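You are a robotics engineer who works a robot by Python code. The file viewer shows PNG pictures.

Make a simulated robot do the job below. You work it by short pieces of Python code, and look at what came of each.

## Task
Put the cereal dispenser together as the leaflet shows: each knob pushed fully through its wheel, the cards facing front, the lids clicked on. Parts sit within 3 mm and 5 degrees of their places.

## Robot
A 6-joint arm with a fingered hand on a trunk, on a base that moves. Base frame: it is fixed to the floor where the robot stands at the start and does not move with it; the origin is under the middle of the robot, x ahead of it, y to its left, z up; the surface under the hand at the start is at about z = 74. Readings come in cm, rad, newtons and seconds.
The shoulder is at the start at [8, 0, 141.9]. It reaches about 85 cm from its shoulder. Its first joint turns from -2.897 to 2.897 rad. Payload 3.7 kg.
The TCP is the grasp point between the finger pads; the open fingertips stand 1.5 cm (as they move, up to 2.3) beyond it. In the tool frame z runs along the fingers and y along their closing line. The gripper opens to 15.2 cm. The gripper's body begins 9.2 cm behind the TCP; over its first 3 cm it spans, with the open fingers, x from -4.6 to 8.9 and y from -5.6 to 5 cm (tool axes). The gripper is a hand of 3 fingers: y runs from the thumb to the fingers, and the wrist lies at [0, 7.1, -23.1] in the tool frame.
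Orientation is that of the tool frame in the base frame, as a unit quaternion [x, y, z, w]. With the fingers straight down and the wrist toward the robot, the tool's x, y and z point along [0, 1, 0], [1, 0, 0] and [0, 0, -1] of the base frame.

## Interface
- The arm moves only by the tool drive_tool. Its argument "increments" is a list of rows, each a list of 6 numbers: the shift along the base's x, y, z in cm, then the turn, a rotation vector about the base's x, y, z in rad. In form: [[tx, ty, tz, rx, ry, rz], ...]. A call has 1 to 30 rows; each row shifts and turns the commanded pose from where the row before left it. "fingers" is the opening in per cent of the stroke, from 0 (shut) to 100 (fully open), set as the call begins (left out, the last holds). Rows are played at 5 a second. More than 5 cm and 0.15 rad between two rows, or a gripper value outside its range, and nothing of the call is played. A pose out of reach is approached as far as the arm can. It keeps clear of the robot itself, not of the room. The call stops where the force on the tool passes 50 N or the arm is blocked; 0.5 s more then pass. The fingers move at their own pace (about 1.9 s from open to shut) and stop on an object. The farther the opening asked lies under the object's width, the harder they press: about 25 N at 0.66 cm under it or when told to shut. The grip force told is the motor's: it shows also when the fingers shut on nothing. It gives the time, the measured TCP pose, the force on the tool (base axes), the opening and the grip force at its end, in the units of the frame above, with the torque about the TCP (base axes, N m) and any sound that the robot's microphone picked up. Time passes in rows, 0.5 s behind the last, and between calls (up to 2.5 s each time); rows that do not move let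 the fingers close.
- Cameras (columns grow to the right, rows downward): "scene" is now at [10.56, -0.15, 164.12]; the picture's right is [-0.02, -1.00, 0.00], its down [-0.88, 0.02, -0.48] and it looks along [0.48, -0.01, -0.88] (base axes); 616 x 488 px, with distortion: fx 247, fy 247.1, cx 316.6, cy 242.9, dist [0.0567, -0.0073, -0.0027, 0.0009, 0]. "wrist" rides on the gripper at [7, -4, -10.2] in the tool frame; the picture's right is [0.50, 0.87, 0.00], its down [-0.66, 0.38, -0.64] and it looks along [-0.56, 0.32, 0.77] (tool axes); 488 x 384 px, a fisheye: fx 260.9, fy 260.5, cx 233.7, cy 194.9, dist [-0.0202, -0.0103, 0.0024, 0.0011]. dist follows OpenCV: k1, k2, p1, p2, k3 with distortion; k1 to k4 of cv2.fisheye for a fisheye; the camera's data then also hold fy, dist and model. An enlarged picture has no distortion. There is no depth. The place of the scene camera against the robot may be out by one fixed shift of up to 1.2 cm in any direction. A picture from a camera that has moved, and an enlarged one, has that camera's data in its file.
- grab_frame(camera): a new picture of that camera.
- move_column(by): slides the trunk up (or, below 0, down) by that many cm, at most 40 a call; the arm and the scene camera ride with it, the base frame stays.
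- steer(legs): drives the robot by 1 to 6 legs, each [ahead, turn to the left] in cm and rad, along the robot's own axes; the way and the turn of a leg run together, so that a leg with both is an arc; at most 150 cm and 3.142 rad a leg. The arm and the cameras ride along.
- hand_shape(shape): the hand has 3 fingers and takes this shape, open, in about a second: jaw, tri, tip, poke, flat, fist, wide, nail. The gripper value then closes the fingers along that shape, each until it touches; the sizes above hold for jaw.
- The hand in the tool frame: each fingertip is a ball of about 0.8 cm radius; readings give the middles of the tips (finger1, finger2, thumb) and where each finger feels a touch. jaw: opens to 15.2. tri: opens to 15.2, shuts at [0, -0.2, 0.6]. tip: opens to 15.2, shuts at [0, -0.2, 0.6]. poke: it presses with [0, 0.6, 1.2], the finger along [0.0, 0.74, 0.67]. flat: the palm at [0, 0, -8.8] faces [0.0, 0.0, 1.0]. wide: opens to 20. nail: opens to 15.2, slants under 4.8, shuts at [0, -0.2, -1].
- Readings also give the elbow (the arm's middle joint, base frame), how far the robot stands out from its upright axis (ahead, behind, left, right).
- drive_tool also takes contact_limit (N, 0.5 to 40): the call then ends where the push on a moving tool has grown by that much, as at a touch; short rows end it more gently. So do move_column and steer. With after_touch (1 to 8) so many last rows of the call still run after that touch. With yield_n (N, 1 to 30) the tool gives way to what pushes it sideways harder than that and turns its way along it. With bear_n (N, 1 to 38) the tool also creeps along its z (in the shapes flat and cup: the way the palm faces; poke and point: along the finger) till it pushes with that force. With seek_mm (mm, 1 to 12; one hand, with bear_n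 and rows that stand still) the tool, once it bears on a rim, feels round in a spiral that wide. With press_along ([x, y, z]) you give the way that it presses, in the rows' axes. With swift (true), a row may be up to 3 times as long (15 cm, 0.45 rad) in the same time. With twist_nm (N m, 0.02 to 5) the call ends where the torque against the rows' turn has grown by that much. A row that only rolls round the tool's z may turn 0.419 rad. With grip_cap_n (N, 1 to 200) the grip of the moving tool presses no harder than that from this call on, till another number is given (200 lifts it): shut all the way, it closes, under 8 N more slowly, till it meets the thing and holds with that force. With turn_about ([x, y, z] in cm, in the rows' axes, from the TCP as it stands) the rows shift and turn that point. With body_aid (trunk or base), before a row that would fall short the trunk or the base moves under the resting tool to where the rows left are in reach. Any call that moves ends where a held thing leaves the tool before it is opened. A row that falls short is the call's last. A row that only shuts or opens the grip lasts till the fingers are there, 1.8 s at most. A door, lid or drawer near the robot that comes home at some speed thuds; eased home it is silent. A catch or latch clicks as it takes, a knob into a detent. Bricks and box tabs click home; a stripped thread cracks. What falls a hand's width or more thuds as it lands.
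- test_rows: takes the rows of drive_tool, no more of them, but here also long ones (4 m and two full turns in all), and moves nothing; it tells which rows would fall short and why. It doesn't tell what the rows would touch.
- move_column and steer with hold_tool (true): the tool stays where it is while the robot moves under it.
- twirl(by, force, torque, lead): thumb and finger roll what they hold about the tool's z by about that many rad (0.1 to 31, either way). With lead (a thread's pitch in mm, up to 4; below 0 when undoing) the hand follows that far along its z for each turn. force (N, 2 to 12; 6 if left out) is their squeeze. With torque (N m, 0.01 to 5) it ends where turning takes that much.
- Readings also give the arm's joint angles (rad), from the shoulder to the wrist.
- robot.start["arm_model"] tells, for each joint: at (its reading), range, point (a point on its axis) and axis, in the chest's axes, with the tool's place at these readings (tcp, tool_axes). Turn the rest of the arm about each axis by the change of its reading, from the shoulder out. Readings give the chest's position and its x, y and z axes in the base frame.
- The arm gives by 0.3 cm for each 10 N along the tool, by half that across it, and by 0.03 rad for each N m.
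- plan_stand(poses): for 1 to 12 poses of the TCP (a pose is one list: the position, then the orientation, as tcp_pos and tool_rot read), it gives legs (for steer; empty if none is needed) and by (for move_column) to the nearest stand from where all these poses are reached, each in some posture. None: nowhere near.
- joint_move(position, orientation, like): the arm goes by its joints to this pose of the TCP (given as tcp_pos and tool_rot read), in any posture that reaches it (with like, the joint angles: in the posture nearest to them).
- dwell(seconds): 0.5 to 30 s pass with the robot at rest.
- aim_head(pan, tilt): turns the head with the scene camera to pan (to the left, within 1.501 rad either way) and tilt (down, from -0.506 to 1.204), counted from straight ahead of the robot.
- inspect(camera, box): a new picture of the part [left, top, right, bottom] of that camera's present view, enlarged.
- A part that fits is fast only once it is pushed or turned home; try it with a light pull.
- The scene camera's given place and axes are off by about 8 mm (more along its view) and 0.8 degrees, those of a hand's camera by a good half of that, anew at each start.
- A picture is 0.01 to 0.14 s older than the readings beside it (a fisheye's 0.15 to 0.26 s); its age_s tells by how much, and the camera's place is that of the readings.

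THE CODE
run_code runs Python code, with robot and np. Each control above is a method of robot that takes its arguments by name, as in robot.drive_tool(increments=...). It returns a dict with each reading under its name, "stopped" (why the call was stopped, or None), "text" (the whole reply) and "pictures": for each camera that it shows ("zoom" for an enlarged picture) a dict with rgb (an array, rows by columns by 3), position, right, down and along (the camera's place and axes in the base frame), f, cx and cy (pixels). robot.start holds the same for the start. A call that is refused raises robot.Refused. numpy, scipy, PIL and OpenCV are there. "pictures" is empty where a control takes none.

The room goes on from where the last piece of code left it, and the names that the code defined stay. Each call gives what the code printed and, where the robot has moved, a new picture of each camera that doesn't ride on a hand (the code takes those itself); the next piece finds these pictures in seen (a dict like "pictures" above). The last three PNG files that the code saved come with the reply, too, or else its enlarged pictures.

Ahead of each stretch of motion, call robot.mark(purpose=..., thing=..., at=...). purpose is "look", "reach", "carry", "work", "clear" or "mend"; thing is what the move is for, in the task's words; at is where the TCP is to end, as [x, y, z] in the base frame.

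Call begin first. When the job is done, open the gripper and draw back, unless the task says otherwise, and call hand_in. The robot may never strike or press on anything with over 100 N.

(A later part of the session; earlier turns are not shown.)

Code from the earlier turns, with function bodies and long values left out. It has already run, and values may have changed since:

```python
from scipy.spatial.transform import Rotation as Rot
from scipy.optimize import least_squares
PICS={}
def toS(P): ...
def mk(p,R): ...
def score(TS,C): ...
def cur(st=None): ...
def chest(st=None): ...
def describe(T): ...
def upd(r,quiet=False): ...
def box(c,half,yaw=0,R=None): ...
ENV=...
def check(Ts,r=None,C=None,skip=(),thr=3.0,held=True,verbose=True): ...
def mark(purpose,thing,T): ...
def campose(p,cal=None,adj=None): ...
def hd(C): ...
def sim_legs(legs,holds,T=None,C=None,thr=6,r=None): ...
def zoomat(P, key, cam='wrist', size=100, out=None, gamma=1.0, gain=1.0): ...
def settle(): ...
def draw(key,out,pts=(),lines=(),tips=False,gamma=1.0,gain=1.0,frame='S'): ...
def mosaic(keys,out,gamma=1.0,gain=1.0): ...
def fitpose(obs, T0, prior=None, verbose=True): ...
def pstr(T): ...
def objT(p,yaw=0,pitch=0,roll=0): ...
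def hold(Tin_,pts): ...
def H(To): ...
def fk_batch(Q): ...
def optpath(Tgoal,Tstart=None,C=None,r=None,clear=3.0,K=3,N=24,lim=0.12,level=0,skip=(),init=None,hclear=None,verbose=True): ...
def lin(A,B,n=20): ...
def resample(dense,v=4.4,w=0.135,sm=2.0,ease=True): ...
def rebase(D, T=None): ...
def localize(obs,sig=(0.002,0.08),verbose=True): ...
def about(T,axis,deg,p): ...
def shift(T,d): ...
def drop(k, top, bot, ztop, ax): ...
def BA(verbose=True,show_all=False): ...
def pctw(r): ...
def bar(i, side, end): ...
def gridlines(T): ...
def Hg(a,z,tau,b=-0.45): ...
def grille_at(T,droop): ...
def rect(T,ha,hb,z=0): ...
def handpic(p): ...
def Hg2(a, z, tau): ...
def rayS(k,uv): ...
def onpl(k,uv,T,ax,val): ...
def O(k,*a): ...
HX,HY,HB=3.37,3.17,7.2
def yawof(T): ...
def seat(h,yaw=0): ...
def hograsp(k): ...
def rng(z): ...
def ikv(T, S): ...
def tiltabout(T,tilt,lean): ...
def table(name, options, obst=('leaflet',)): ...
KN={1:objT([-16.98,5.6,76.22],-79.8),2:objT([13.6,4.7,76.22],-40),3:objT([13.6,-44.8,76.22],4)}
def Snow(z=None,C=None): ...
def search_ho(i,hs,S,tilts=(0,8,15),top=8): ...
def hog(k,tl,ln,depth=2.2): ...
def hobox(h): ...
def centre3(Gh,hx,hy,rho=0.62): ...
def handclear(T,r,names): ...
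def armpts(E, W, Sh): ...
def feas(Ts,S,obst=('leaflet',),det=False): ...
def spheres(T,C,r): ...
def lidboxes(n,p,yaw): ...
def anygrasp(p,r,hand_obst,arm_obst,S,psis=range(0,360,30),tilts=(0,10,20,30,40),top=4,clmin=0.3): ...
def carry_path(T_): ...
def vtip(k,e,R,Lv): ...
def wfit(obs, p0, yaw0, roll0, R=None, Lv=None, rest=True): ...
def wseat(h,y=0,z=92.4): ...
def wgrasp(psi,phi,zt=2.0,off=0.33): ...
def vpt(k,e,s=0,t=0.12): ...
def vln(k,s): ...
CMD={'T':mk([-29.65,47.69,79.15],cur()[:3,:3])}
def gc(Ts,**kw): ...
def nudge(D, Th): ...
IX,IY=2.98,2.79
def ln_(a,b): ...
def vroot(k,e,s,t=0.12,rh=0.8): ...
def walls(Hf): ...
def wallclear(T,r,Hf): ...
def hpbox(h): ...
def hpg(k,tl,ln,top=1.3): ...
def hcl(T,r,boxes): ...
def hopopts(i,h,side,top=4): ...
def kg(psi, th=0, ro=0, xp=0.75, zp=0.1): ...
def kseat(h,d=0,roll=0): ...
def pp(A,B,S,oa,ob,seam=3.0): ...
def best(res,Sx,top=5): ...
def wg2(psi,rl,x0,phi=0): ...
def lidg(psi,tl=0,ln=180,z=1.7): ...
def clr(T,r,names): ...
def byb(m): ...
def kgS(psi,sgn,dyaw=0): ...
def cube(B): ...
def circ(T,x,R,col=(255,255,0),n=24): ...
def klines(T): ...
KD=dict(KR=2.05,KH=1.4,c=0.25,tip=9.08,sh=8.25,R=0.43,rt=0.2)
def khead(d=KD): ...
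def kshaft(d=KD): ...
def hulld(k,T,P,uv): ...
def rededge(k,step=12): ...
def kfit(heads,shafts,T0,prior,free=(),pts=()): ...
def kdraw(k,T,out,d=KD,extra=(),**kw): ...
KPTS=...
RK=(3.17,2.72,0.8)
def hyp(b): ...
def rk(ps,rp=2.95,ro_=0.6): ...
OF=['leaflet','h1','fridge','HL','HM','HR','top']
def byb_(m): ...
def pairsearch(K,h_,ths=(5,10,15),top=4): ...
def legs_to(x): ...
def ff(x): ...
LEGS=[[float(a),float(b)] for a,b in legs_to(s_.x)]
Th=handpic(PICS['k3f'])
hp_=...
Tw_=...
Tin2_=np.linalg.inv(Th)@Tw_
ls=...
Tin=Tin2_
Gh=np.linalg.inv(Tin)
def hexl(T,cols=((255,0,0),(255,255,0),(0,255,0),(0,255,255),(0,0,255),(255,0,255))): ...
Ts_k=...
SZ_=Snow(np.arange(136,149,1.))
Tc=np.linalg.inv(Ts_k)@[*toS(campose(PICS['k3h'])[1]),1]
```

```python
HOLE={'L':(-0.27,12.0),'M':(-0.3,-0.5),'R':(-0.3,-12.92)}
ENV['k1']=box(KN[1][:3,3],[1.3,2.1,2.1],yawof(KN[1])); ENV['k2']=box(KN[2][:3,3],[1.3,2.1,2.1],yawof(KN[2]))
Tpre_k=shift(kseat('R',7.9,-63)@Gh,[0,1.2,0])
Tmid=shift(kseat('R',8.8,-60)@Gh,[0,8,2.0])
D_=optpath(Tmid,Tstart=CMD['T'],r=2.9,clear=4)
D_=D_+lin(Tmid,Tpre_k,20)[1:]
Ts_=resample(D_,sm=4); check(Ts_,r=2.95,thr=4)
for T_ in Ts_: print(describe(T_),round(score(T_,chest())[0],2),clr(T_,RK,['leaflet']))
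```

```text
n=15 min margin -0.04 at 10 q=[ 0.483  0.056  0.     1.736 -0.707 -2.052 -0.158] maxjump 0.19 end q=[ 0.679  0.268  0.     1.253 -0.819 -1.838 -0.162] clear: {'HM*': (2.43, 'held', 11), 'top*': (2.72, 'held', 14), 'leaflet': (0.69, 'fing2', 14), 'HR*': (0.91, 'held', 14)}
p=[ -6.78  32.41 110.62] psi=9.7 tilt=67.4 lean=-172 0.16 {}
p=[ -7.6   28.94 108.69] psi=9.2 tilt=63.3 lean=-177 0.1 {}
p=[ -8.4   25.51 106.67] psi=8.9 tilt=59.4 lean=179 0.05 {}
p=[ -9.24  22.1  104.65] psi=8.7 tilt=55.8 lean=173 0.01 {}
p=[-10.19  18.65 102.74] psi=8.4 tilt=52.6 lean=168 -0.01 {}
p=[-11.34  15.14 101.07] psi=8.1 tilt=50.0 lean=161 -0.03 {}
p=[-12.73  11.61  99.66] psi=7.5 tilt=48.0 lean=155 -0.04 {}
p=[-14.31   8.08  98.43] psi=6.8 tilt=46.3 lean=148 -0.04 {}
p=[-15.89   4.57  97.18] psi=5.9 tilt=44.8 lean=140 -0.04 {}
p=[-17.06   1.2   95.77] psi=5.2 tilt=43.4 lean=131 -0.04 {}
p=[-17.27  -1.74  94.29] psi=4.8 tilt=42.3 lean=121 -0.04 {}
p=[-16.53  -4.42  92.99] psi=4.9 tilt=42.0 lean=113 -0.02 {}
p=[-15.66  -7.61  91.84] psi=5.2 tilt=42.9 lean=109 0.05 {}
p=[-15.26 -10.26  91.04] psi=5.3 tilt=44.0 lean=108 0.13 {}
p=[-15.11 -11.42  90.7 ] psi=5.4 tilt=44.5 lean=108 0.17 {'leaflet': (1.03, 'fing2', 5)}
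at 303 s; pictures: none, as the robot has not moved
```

```python
D_=optpath(Tpre_k,Tstart=CMD['T'],r=2.9,clear=3,K=4,N=30,lim=0.11)
Ts_=resample(D_,sm=1.5); Ts_=Ts_[:-2]+lin(Ts_[-3],Ts_[-1],4)[1:2]+[Ts_[-2]]+[Ts_[-1]] if False else Ts_
check(Ts_,r=2.95,thr=4)
for T_ in Ts_: print(describe(T_),round(score(T_,chest())[0],2),clr(T_,RK,['leaflet']),pstr(T_@Tin))
check(D_[90:],r=2.95,thr=4)
```

```text
n=14 min margin 0.11 at 9 q=[ 0.516  0.015  0.     1.839 -0.63  -1.898 -0.124] maxjump 0.19 end q=[ 0.679  0.268  0.     1.253 -0.819 -1.838 -0.162] clear: {'HM*': (2.97, 'held', 10), 'leaflet': (0.69, 'fing2', 13), 'HR*': (0.91, 'held', 13), 'top*': (2.72, 'held', 13)}
p=[ -6.56  32.3  110.54] psi=9.8 tilt=67.9 lean=-172 0.18 {} p=[ -5.16  32.65 111.61] yaw=10.19 pitch=-55.28 roll=-22.40
p=[ -7.09  28.56 108.62] psi=9.2 tilt=64.9 lean=-177 0.15 {} p=[ -5.63  28.91 109.61] yaw=11.66 pitch=-51.99 roll=-27.63
p=[ -7.71  24.82 106.73] psi=8.7 tilt=62.2 lean=179 0.13 {} p=[ -6.19  25.16 107.63] yaw=12.56 pitch=-48.62 roll=-32.32
p=[ -8.38  21.07 104.89] psi=8.2 tilt=59.6 lean=174 0.12 {} p=[ -6.81  21.39 105.69] yaw=12.93 pitch=-45.12 roll=-36.57
p=[ -9.09  17.29 103.13] psi=7.6 tilt=57.3 lean=169 0.11 {} p=[ -7.46  17.58 103.83] yaw=12.75 pitch=-41.47 roll=-40.47
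p=[ -9.82  13.47 101.47] psi=6.8 tilt=55.1 lean=163 0.11 {} p=[ -8.15  13.71 102.07] yaw=12.04 pitch=-37.66 roll=-44.09
p=[-10.64   9.61  99.93] psi=6.0 tilt=53.1 lean=157 0.11 {} p=[ -8.92   9.79 100.41] yaw=10.89 pitch=-33.64 roll=-47.46
p=[-11.63   5.75  98.52] psi=5.1 tilt=51.3 lean=150 0.11 {} p=[-9.87  5.86 98.88] yaw=9.37 pitch=-29.35 roll=-50.62
p=[-12.85   1.9   97.25] psi=4.3 tilt=49.7 lean=142 0.11 {} p=[-11.07   1.93  97.47] yaw=7.51 pitch=-24.75 roll=-53.58
p=[-14.3   -1.89  96.07] psi=3.5 tilt=48.2 lean=134 0.11 {} p=[-12.51  -1.96  96.15] yaw=5.34 pitch=-19.68 roll=-56.37
p=[-15.59  -5.6   94.66] psi=3.1 tilt=46.8 lean=126 0.11 {} p=[-13.8   -5.77  94.56] yaw=2.92 pitch=-13.75 roll=-58.99
p=[-15.98  -8.87  92.81] psi=3.6 tilt=45.5 lean=116 0.13 {} p=[-14.22  -9.12  92.53] yaw=0.85 pitch=-7.11 roll=-61.24
p=[-15.49 -10.74  91.34] psi=4.7 tilt=44.7 lean=110 0.16 {'leaflet': (1.13, 'fing2', 5)} p=[-13.77 -11.02  90.91] yaw=-0.01 pitch=-2.17 roll=-62.53
p=[-15.11 -11.42  90.7 ] psi=5.4 tilt=44.5 lean=108 0.17 {'leaflet': (1.03, 'fing2', 5)} p=[-13.41 -11.72  90.2 ] yaw=-0.20 pitch=-0.00 roll=-63.00
n=31 min margin 0.11 at 0 q=[ 0.523  0.017  0.     1.831 -0.637 -1.897 -0.128] maxjump 0.03 end q=[ 0.679  0.268  0.     1.253 -0.819 -1.838 -0.162] clear: {'HM*': (2.98, 'held', 8), 'leaflet': (0.69, 'fing2', 30), 'HR*': (0.91, 'held', 30), 'top*': (2.72, 'held', 30)}
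at 303 s; pictures: none, as the robot has not moved
```

```python
Ts_=resample(D_[:106],sm=1.5,ease=False)+resample(D_[105:],v=1.5,sm=0.5,ease=False); print(len(Ts_))
mark('carry','knob for the right wheel',kseat('R',0,-57)@Gh)
res=gc(Ts_,hold=2)
zoomat([-6,-12.5,90.5],'k3i',size=200,out='a.png',gamma=0.8)
zoomat([-11,-12,92],'k3j',cam='scene',size=100,out='b.png',gamma=0.8)
```

```text
15
t=307.0 p=[-14.94 -11.4   90.66] psi=5.5 tilt=44.3 lean=108 F=[-0.   0.4  0. ] M=[ 0.03 -0.    0.01] w=2.09 g=14.9 stop=None
   q [0.677, 0.271, 0.0, 1.248, -0.819, -1.84, -0.162] base [-57.6  11.3 145. ] 24.5 tips [[2.62, 1.52, 0.49], [-2.24, 1.3, 0.51], [-0.05, -0.3, 0.53]] ['mean force: [0.28, 0.0, -0.7]', 'touch: [[2.06, 1.49, 0.6], [-1.78, 1.32, 0.75], [0.1, 0.34, 0.5]]', "joints allow a turn about the tool's z of: [3.142, -2.618]", 'stops so far: 3']
   meas-cmd [ 0.17  0.02 -0.04] [0.16 0.08 0.06]
at 307 s; pictures: scene, a.png, b.png
```

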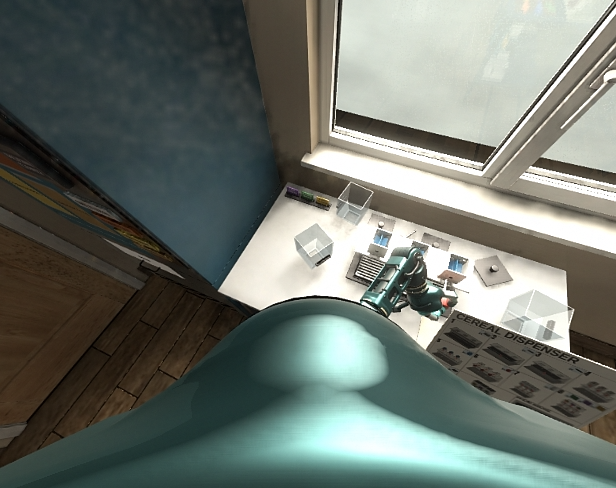

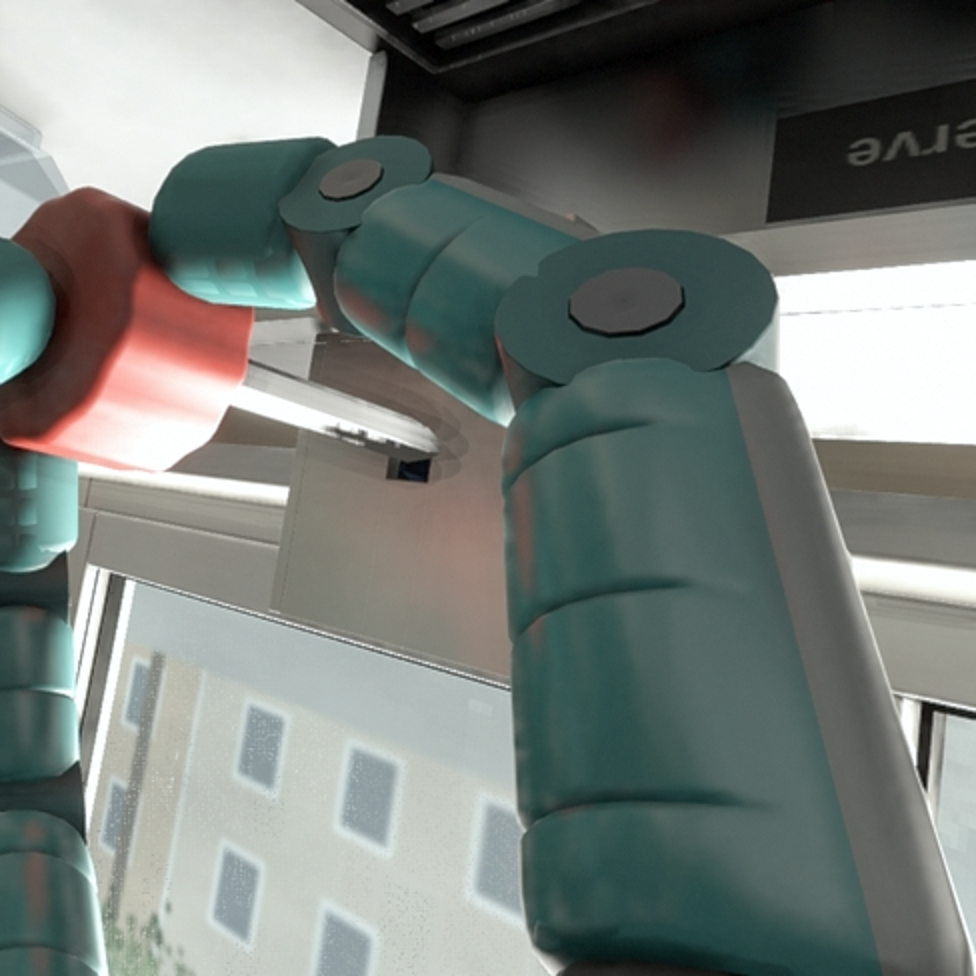

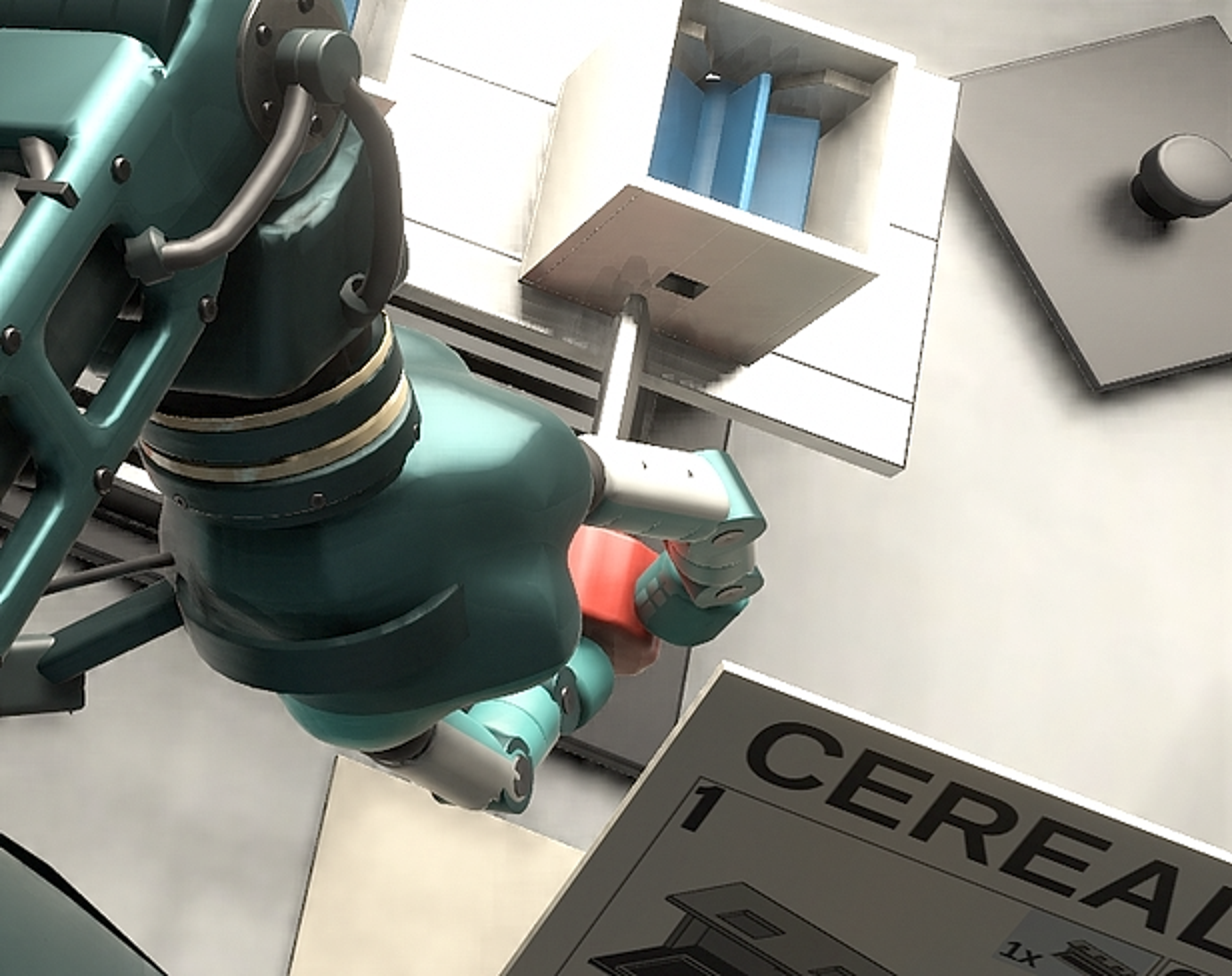

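```python
zoomat([-6.5,-12.5,90.5],'k3k',size=110,out='a.png',gamma=0.8)
zoomat([-7,-12.5,90.5],'k3l',cam='scene',size=50,out='b.png',gamma=0.9)
zoomat((cur()@Tin@[3,0,0,1])[:3],'k3m',size=170,out='c.png'); kdraw('k3m',handpic(PICS['k3m'])@Tin,'c.png')
```

```text
at 307 s; pictures: a.png, b.png, c.png
```

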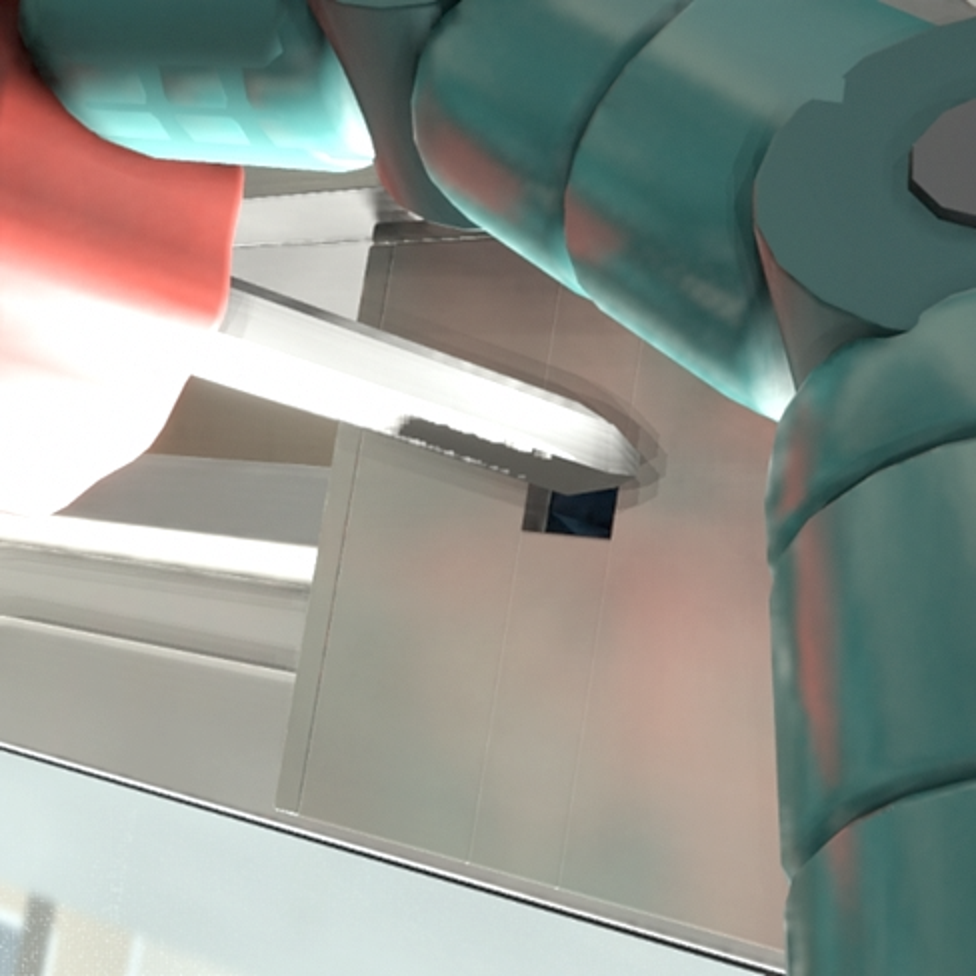

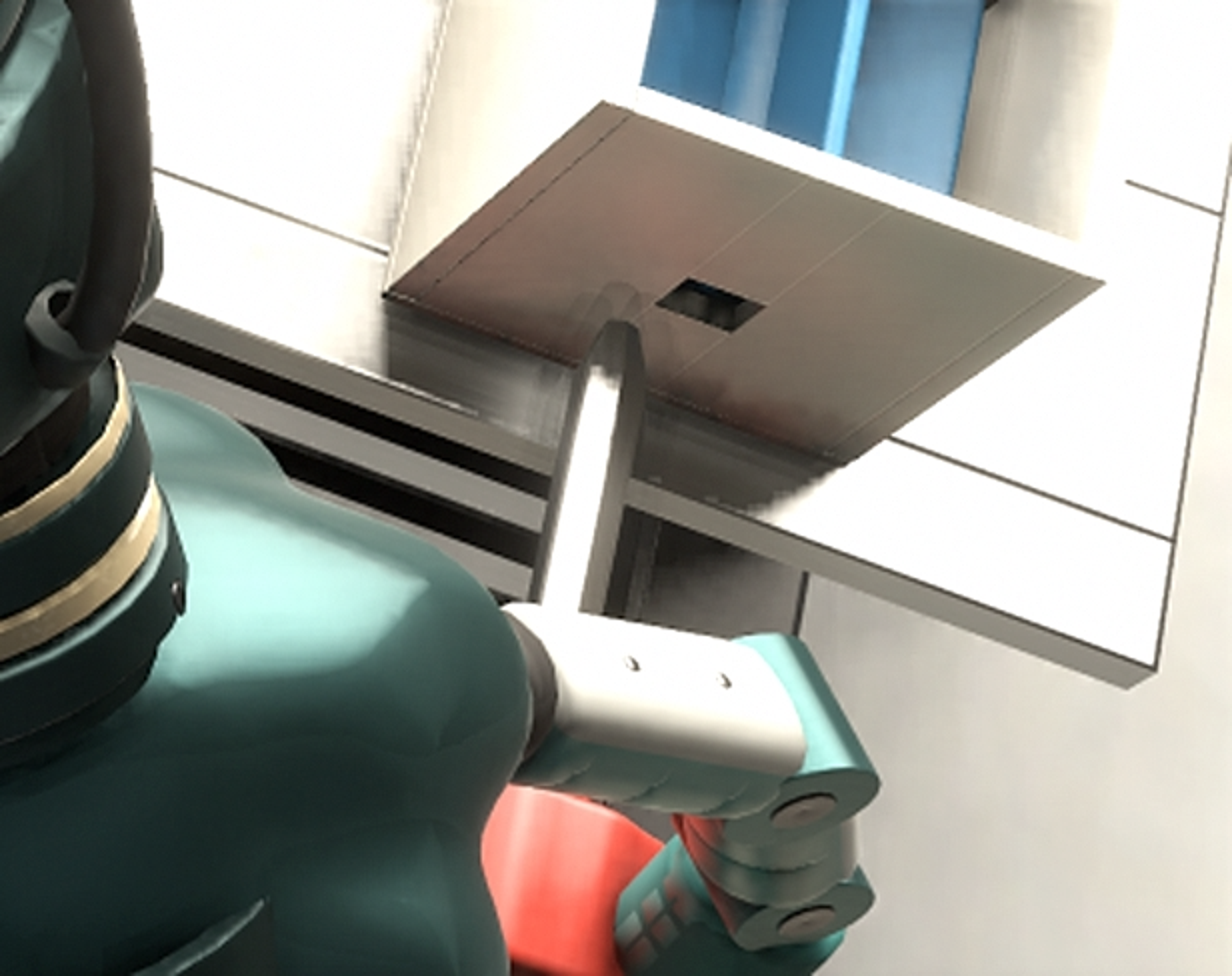

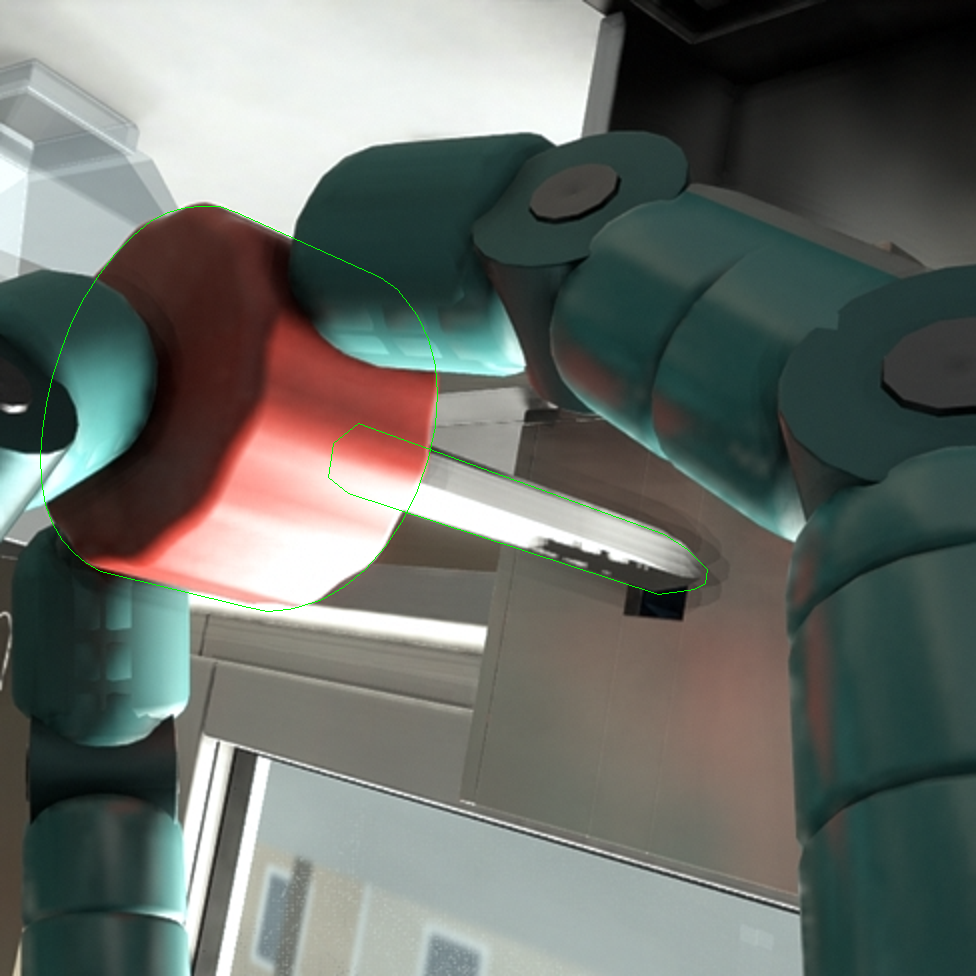

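```python
os_=O('k3l',((604,101),[-HX,HY,0]),((1105,283),[-HX,-HY,0]),((384,294),[-HX,HY,-HB]),((843,465),[-HX,-HY,-HB]))
Hs=fitpose(os_,seat('R'),prior=[.008,.008,.02,1,1,.3])
for uv in [(688,277),(767,307),(656,304),(731,333)]: print(onpl('k3l',uv,Hs,0,-HX))
ow=O('k3k',((275,809),[-HX,-HY,0]),((370,243),[-HX,-HY,-HB]),((298,813),[-HX,-IY,0]),((469,861),[-HX,-.5,0]),((557,888),[-HX,.5,0]),((770,953),ln_([-HX,-HY,0],[-HX,HY,0])),((480,234),ln_([-HX,-HY,-HB],[-HX,HY,-HB])),((522,530),ln_([-HX,-.5,0],[-HX,-.5,-7])),((611,539),ln_([-HX,.5,0],[-HX,.5,-7])))
Hw=fitpose(ow,seat('R'),prior=[.008,.008,.01,.3,.3,.3])
for uv in [(522,530),(611,539)]: print(onpl('k3k',uv,Hw,0,-HX))
def relfit(Hw,Hs,Xw,wsh,ssh,whead=None,prior=(.01,.03,.03,.3,.3,.3)):
    # knob pose in the housing frame from wrist and scene outlines
    def un(x): return Xw@mk(x[3:6],Rot.from_rotvec(x[:3]).as_matrix())
    def f(x):
        X=un(x); e=[hulld(k,Hw@X,kshaft(),np.array(uv,float))/3 for k,uv in wsh]+[hulld(k,Hs@X,kshaft(),np.array(uv,float))/2 for k,uv in ssh]
        if whead: e.append(hulld(whead[0],Hw@X,khead(),whead[1])/12)
        return np.r_[np.concatenate(e),x/np.array(prior)]
    s=least_squares(f,np.zeros(6),x_scale=[.05]*3+[1]*3); X=un(s.x)
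    for nm,Y in (('wrist only',Xw),('both',X)): print(nm,pstr(Y),'tip',(Y@[KD['tip'],0,0,1])[:3].round(2))
    print('res',[hulld(k,Hw@X,kshaft(),np.array(uv,float)).round(1) for k,uv in wsh],[hulld(k,Hs@X,kshaft(),np.array(uv,float)).round(1) for k,uv in ssh]); return X
Th=handpic(PICS['k3k']); Xw=np.linalg.inv(Hw)@Th@Tin
X=relfit(Hw,Hs,Xw,[('k3k',[(235,279),(420,345),(584,404),(638,455),(634,481),(568,495),(400,440),(195,377)])],[('k3l',[(532,598),(574,378),(606,322),(622,319),(639,328),(646,392),(608,610)])],whead=('k3m',rededge('k3m',10)))
kdraw('k3l',Hs@X,'b.png'); kdraw('k3k',Hw@X,'a.png')
```

```text
fit p=[ -0.29 -13.09  94.15] yaw=-0.74 pitch=-0.51 roll=-0.32 res [0.7, 0.8, 1.2, 0.5] sd deg [0.18 0.22 0.28] cm [0.12 0.08 0.2 ]
[-3.37  0.49 -3.67]
[-3.37 -0.57 -3.7 ]
[-3.37  0.47 -4.69]
[-3.37 -0.55 -4.73]
fit p=[  0.27 -13.41  94.25] yaw=-1.63 pitch=0.10 roll=0.08 res [1.1, 5.9, 4.8, 3.5, 3.9, 3.6, 0.2, 0.5, 3.8] sd deg [0.19 0.3  0.41] cm [0.07 0.06 0.02]
[-3.37 -0.51 -3.72]
[-3.37  0.54 -3.72]
wrist only p=[-13.77   1.31  -4.19] yaw=1.42 pitch=0.17 roll=-63.07 tip [-4.81  1.53 -4.22]
both p=[-12.74   3.7   -3.48] yaw=-19.45 pitch=5.62 roll=-57.51 tip [-4.33  0.74 -4.35]
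res [array([ 98.6,   9.8,  15.6,  31.1,  31.7,  -1.7, -22.9, 108. ])] [array([24.9, -1.3, 25.4, 18.5, 13.5,  4.5, 94. ])]
at 307 s; pictures: b.png, a.png
```

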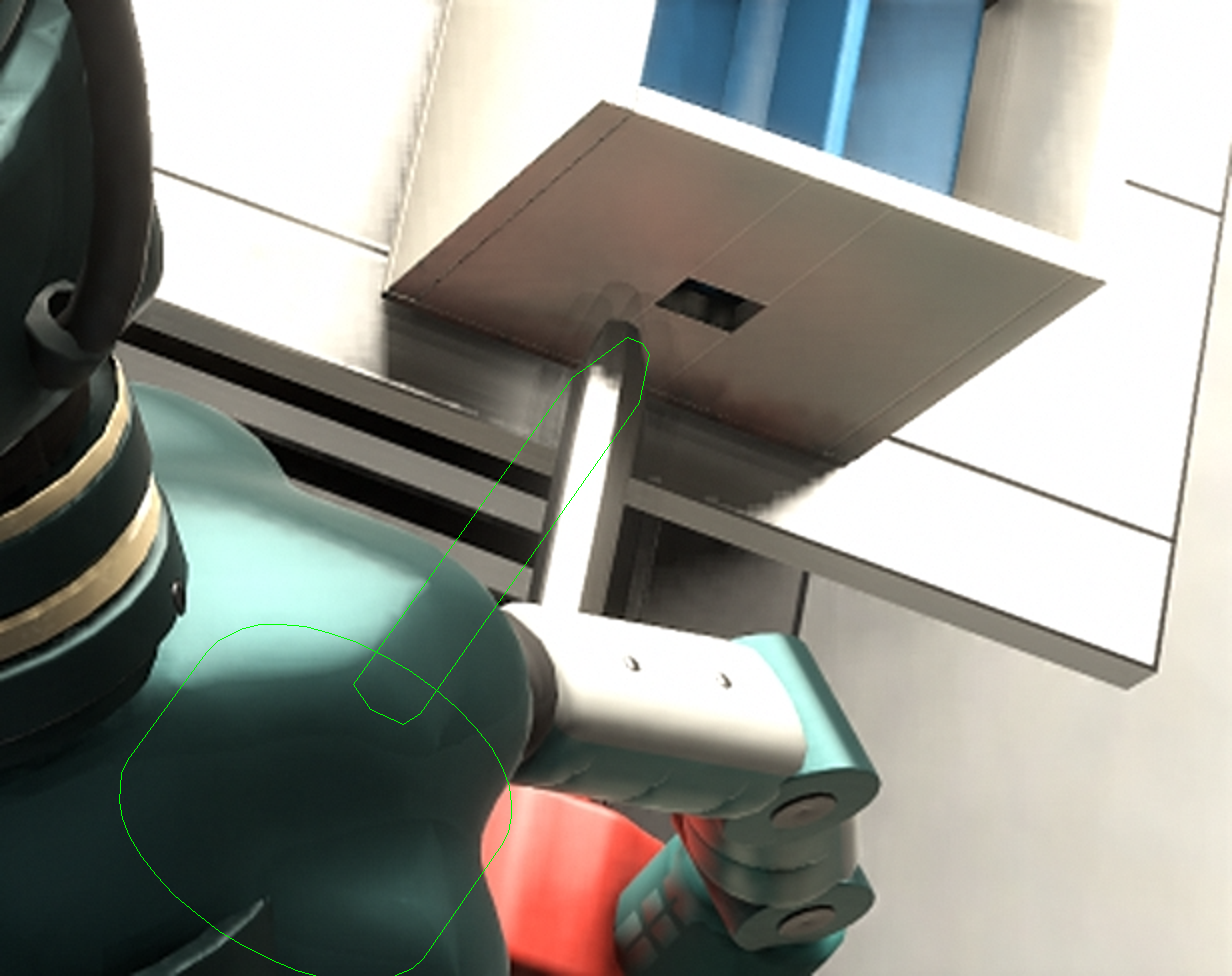

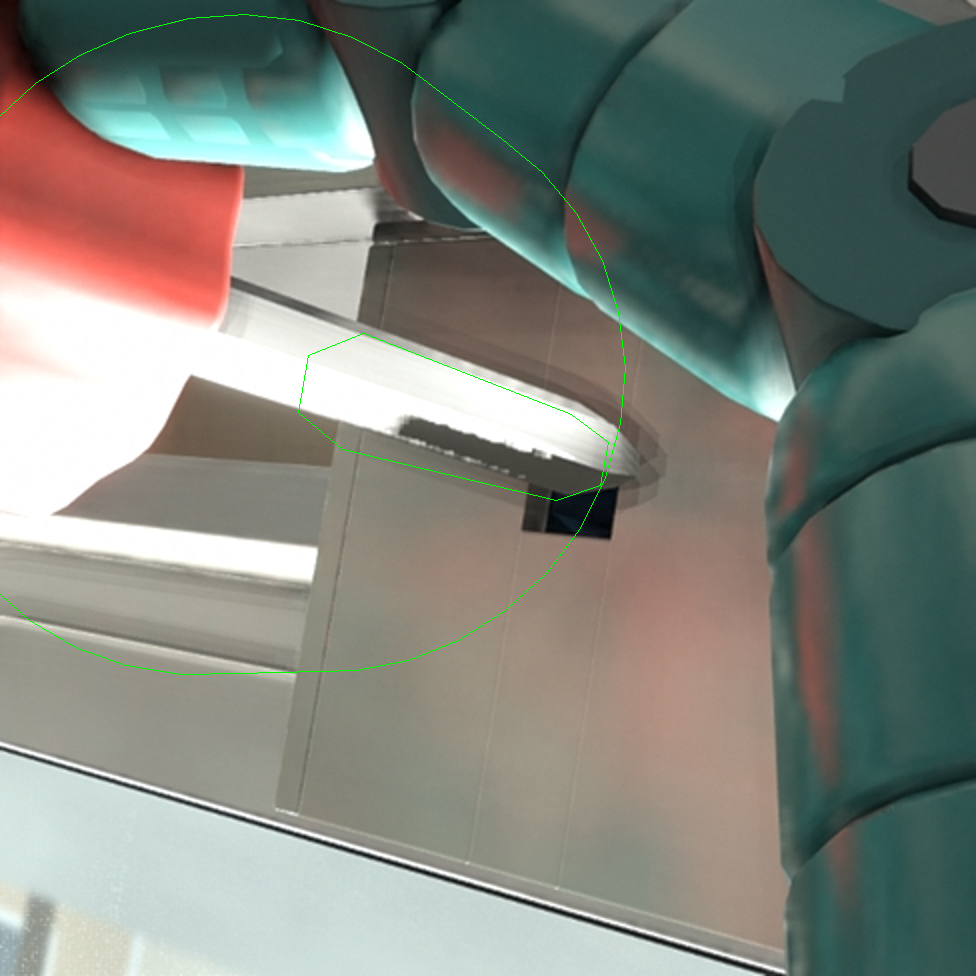

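```python
HZ=-4.2; HW=0.52
ow=O('k3k',((275,809),[-HX,-HY,0]),((370,243),[-HX,-HY,-HB]),((469,861),[-HX,-HW,0]),((557,888),[-HX,HW,0]),((770,953),ln_([-HX,-HY,0],[-HX,HY,0])),((480,234),ln_([-HX,-HY,-HB],[-HX,HY,-HB])),((522,530),[-HX,-HW,HZ+HW]),((611,539),[-HX,HW,HZ+HW]))
Hw=fitpose(ow,seat('R'),prior=[.005,.005,.004,.1,.1,.2])
Xw=np.linalg.inv(Hw)@Th@Tin
X=relfit(Hw,Hs,Xw,[('k3k',[(235,279),(420,345),(584,404),(638,455),(634,481),(568,495),(400,440),(195,377)])],[('k3l',[(532,598),(574,378),(606,322),(622,319),(639,328),(646,392),(608,610)])])
kdraw('k3l',Hs@X,'b.png'); kdraw('k3k',Hw@X,'a.png')
```

```text
fit p=[  0.02 -13.14  94.26] yaw=-0.24 pitch=-0.23 roll=-0.36 res [4.7, 7.7, 5.1, 2.7, 3.7, 3.7, 1.9, 2.8] sd deg [0.15 0.22 0.21] cm [0.05 0.04 0.01]
wrist only p=[-13.51   1.41  -4.12] yaw=0.04 pitch=0.50 roll=-62.63 tip [-4.55  1.41 -4.19]
both p=[-12.97   0.82  -4.28] yaw=0.91 pitch=0.53 roll=-62.37 tip [-4.01  0.96 -4.36]
res [array([4.2, 4.4, 5.8, 0.5, 4.1, 4. , 1.7, 4.4])] [array([ 1.2,  0.8, -1.1, -2.3,  0.8,  1. ,  2.9])]
at 307 s; pictures: b.png, a.png
```

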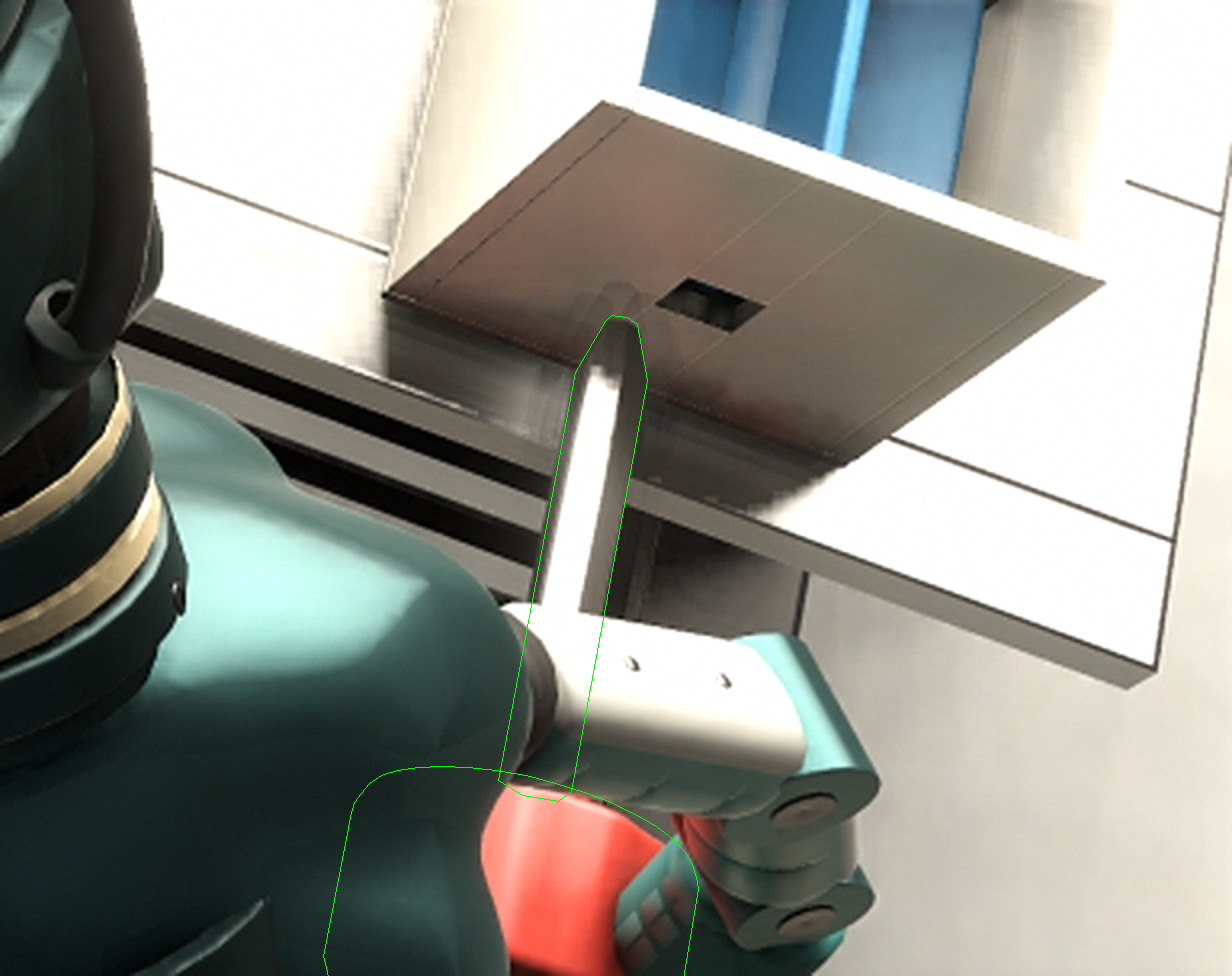

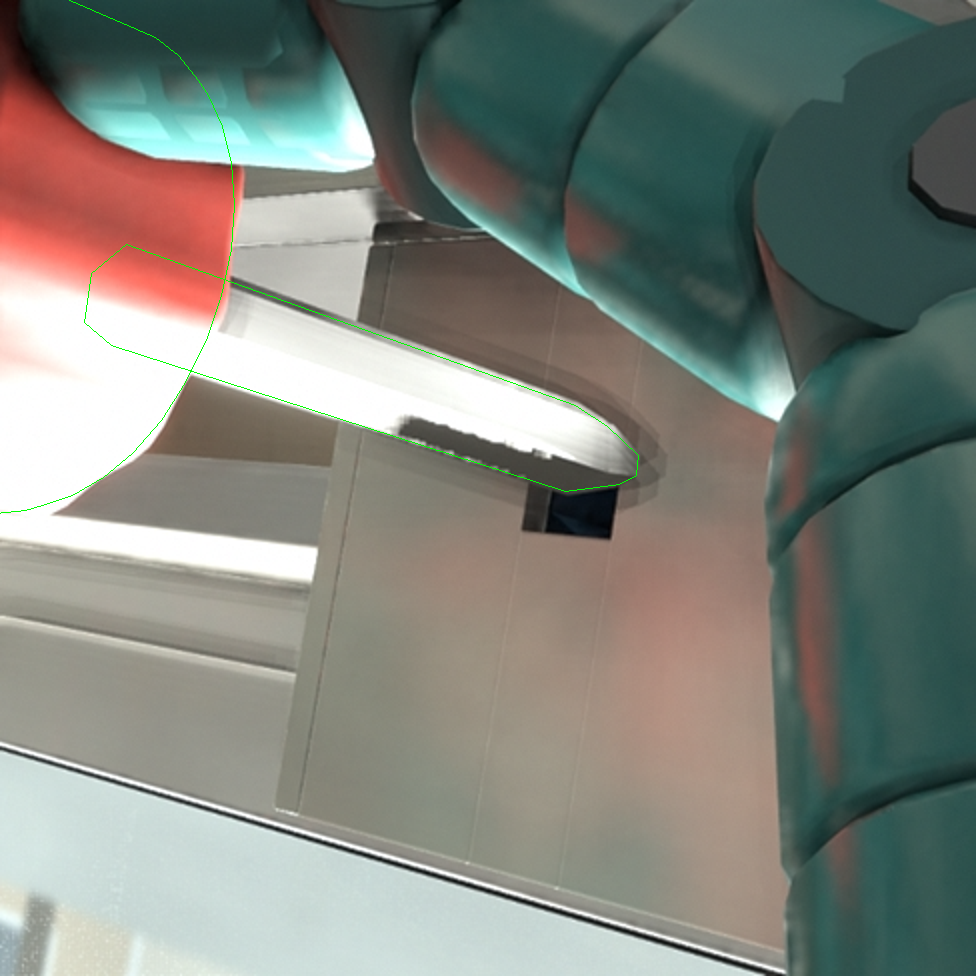

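```python
def kmove(X,tip,ypr):
    # commanded hand pose that takes the knob from X (housing frame) to the given tip place and angles
    Y=objT([0,0,0],*ypr); Y[:3,3]=np.array(tip)-Y[:3,0]*KD['tip']
    Kc=CMD['T']@Tin; Hn=mk(Kc[:3,3]-X[:3,3],np.eye(3))
    return Hn@Y@np.linalg.inv(X)@np.linalg.inv(Hn)@CMD['T']
Xe=objT([0,0,0],0.55,0.45,-62.5); Xe[:3,3]=np.array([-4.05,1.0,-4.33])-Xe[:3,0]*KD['tip']
Tn=kmove(Xe,[-3.6,0,-4.2],(0,0,-62)); print(describe(Tn),clr(Tn,RK,['leaflet']))
res=gc(lin(CMD['T'],Tn,2)[1:],hold=2,contact_limit=3)
zoomat([-6.0,-12.9,90.3],'k3n',size=110,out='a.png',gamma=0.8)
zoomat([-6,-12.9,90.3],'k3o',cam='scene',size=42,out='b.png',gamma=0.9)
```

```text
p=[-14.66 -12.32  90.74] psi=4.6 tilt=44.1 lean=108 {'leaflet': (1.02, 'fing2', 5)}
t=308.3 p=[-14.55 -12.42  90.82] psi=4.7 tilt=44.1 lean=108 F=[0.6 0.6 0.3] M=[-0.01  0.03 -0.02] w=2.13 g=14.6 stop=None
   q [0.703, 0.29, 0.0, 1.23, -0.808, -1.819, -0.164] base [-57.6  11.3 145. ] 24.5 tips [[2.62, 1.52, 0.49], [-2.24, 1.3, 0.51], [0.06, -0.28, 0.39]] ['mean force: [-0.14, -0.02, -0.72]', 'touch: [[2.19, 1.48, 0.52], [-1.76, 1.21, 0.73], [0.04, 0.32, 0.58]]', "joints allow a turn about the tool's z of: [3.142, -2.618]", 'stops so far: 3']
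   meas-cmd [ 0.11 -0.1   0.08] [ 0.12 -0.19  0.17]
at 308 s; pictures: scene, a.png, b.png
```

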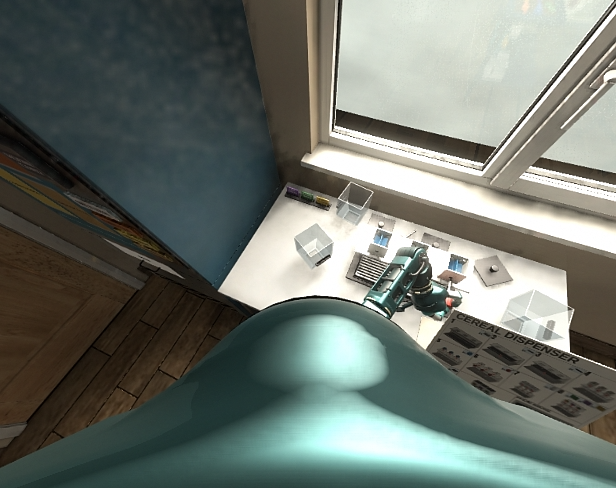

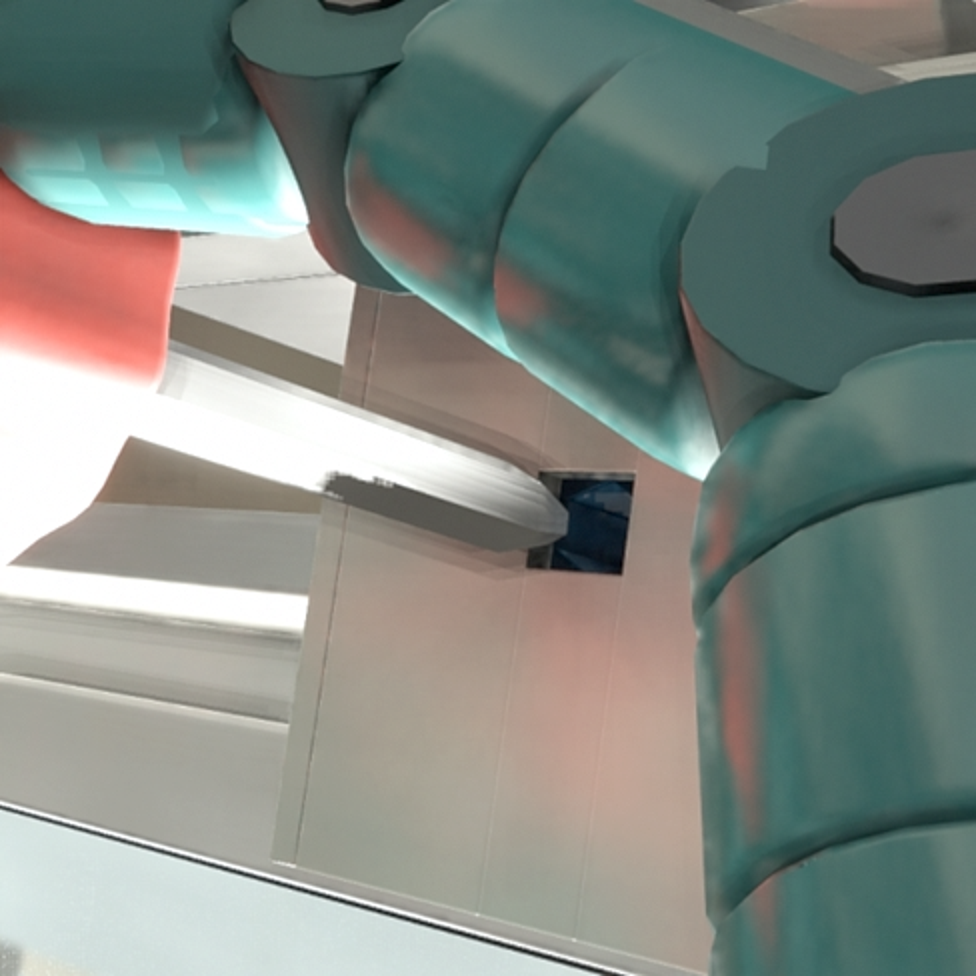

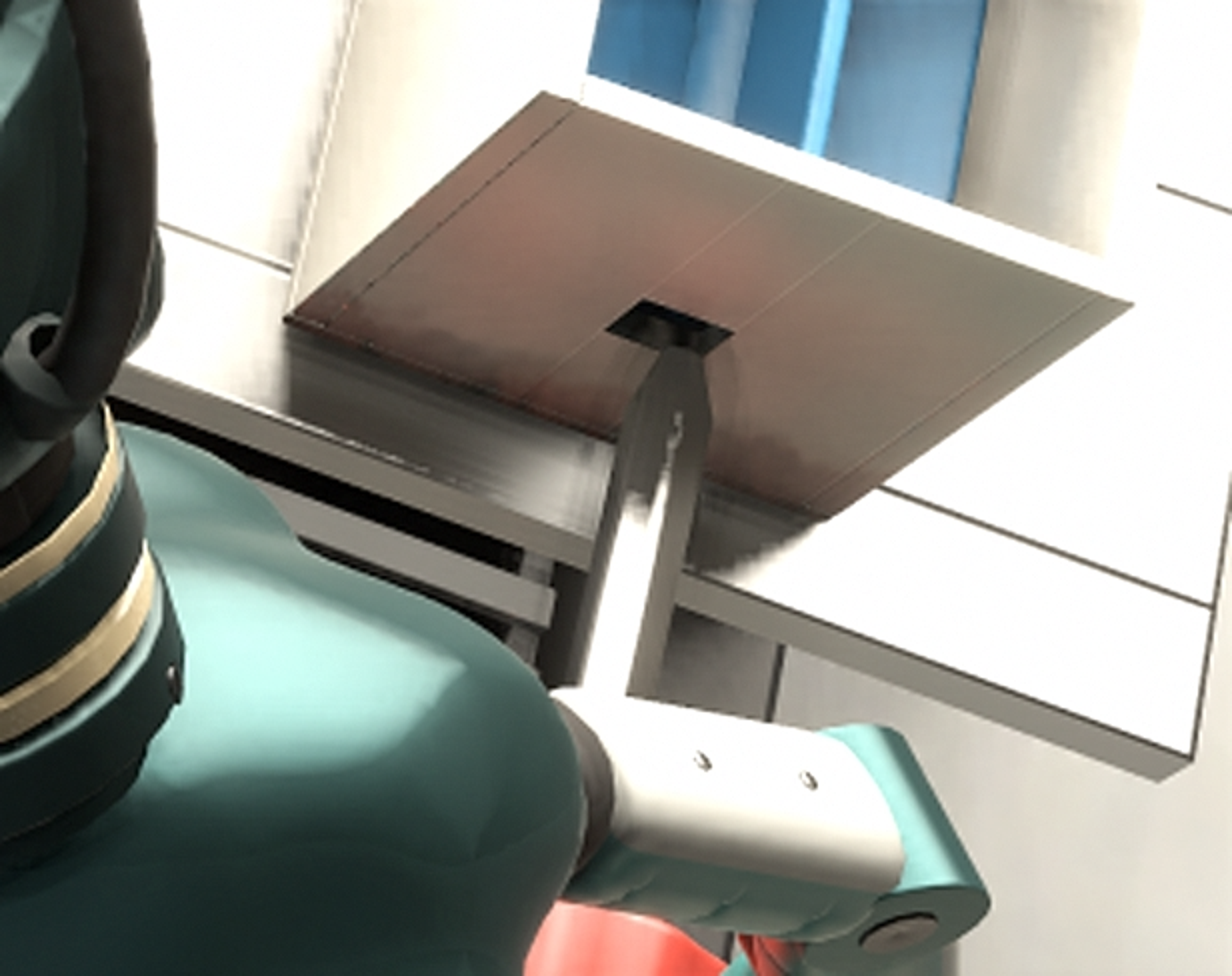

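```python
os_=O('k3o',((541,91),[-HX,HY,0]),((1133,305),[-HX,-HY,0]),((284,319),[-HX,HY,-HB]),((824,521),[-HX,-HY,-HB]),((642,297),[-HX,HW,HZ+HW]),((735,333),[-HX,-HW,HZ+HW]),((605,329),[-HX,HW,HZ-HW]))
Hs=fitpose(os_,Hs,prior=[.008,.008,.02,1,1,.3])
ow=O('k3n',((272,861),[-HX,-HY,0]),((478,914),[-HX,-HW,0]),((574,940),[-HX,HW,0]),((356,287),ln_([-HX,-HY,0],[-HX,-HY,-HB])),((526,568),[-HX,-HW,HZ+HW]),((622,576),[-HX,HW,HZ+HW]),((540,470),[-HX,-HW,HZ-HW]),((636,473),[-HX,HW,HZ-HW]))
Hw=fitpose(ow,Hw,prior=[.005,.005,.004,.1,.1,.2])
Th=handpic(PICS['k3n']); Xw=np.linalg.inv(Hw)@Th@Tin
X=relfit(Hw,Hs,Xw,[('k3n',[(170,339),(350,402),(515,463),(567,511),(564,537),(500,553),(330,497),(133,437)])],[('k3o',[(573,680),(622,412),(664,349),(682,345),(701,356),(712,428),(660,695)])])
kdraw('k3o',Hs@X,'b.png'); kdraw('k3n',Hw@X,'a.png')
```

```text
fit p=[ -0.35 -13.07  94.24] yaw=-0.91 pitch=-0.54 roll=-0.51 res [3.1, 0.2, 1.7, 2.8, 1.7, 2.4, 4.2] sd deg [0.15 0.2  0.24] cm [0.11 0.07 0.19]
fit p=[  0.08 -13.12  94.34] yaw=-0.44 pitch=-0.17 roll=-0.18 res [1.7, 2.0, 0.9, 3.3, 1.7, 2.9, 0.9, 1.8] sd deg [0.18 0.24 0.21] cm [0.05 0.04 0.02]
wrist only p=[-12.99   0.25  -4.05] yaw=-0.22 pitch=-0.52 roll=-62.38 tip [-4.03  0.22 -3.97]
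both p=[-12.55  -0.29  -4.2 ] yaw=0.77 pitch=-0.47 roll=-62.10 tip [-3.59 -0.17 -4.13]
res [array([4.4, 5.6, 5.7, 1.5, 3.8, 5.6, 2. , 4.8])] [array([ 0.1,  3.5, -2.2, -1.2,  0.7,  2.9,  1.6])]
at 308 s; pictures: b.png, a.png
```

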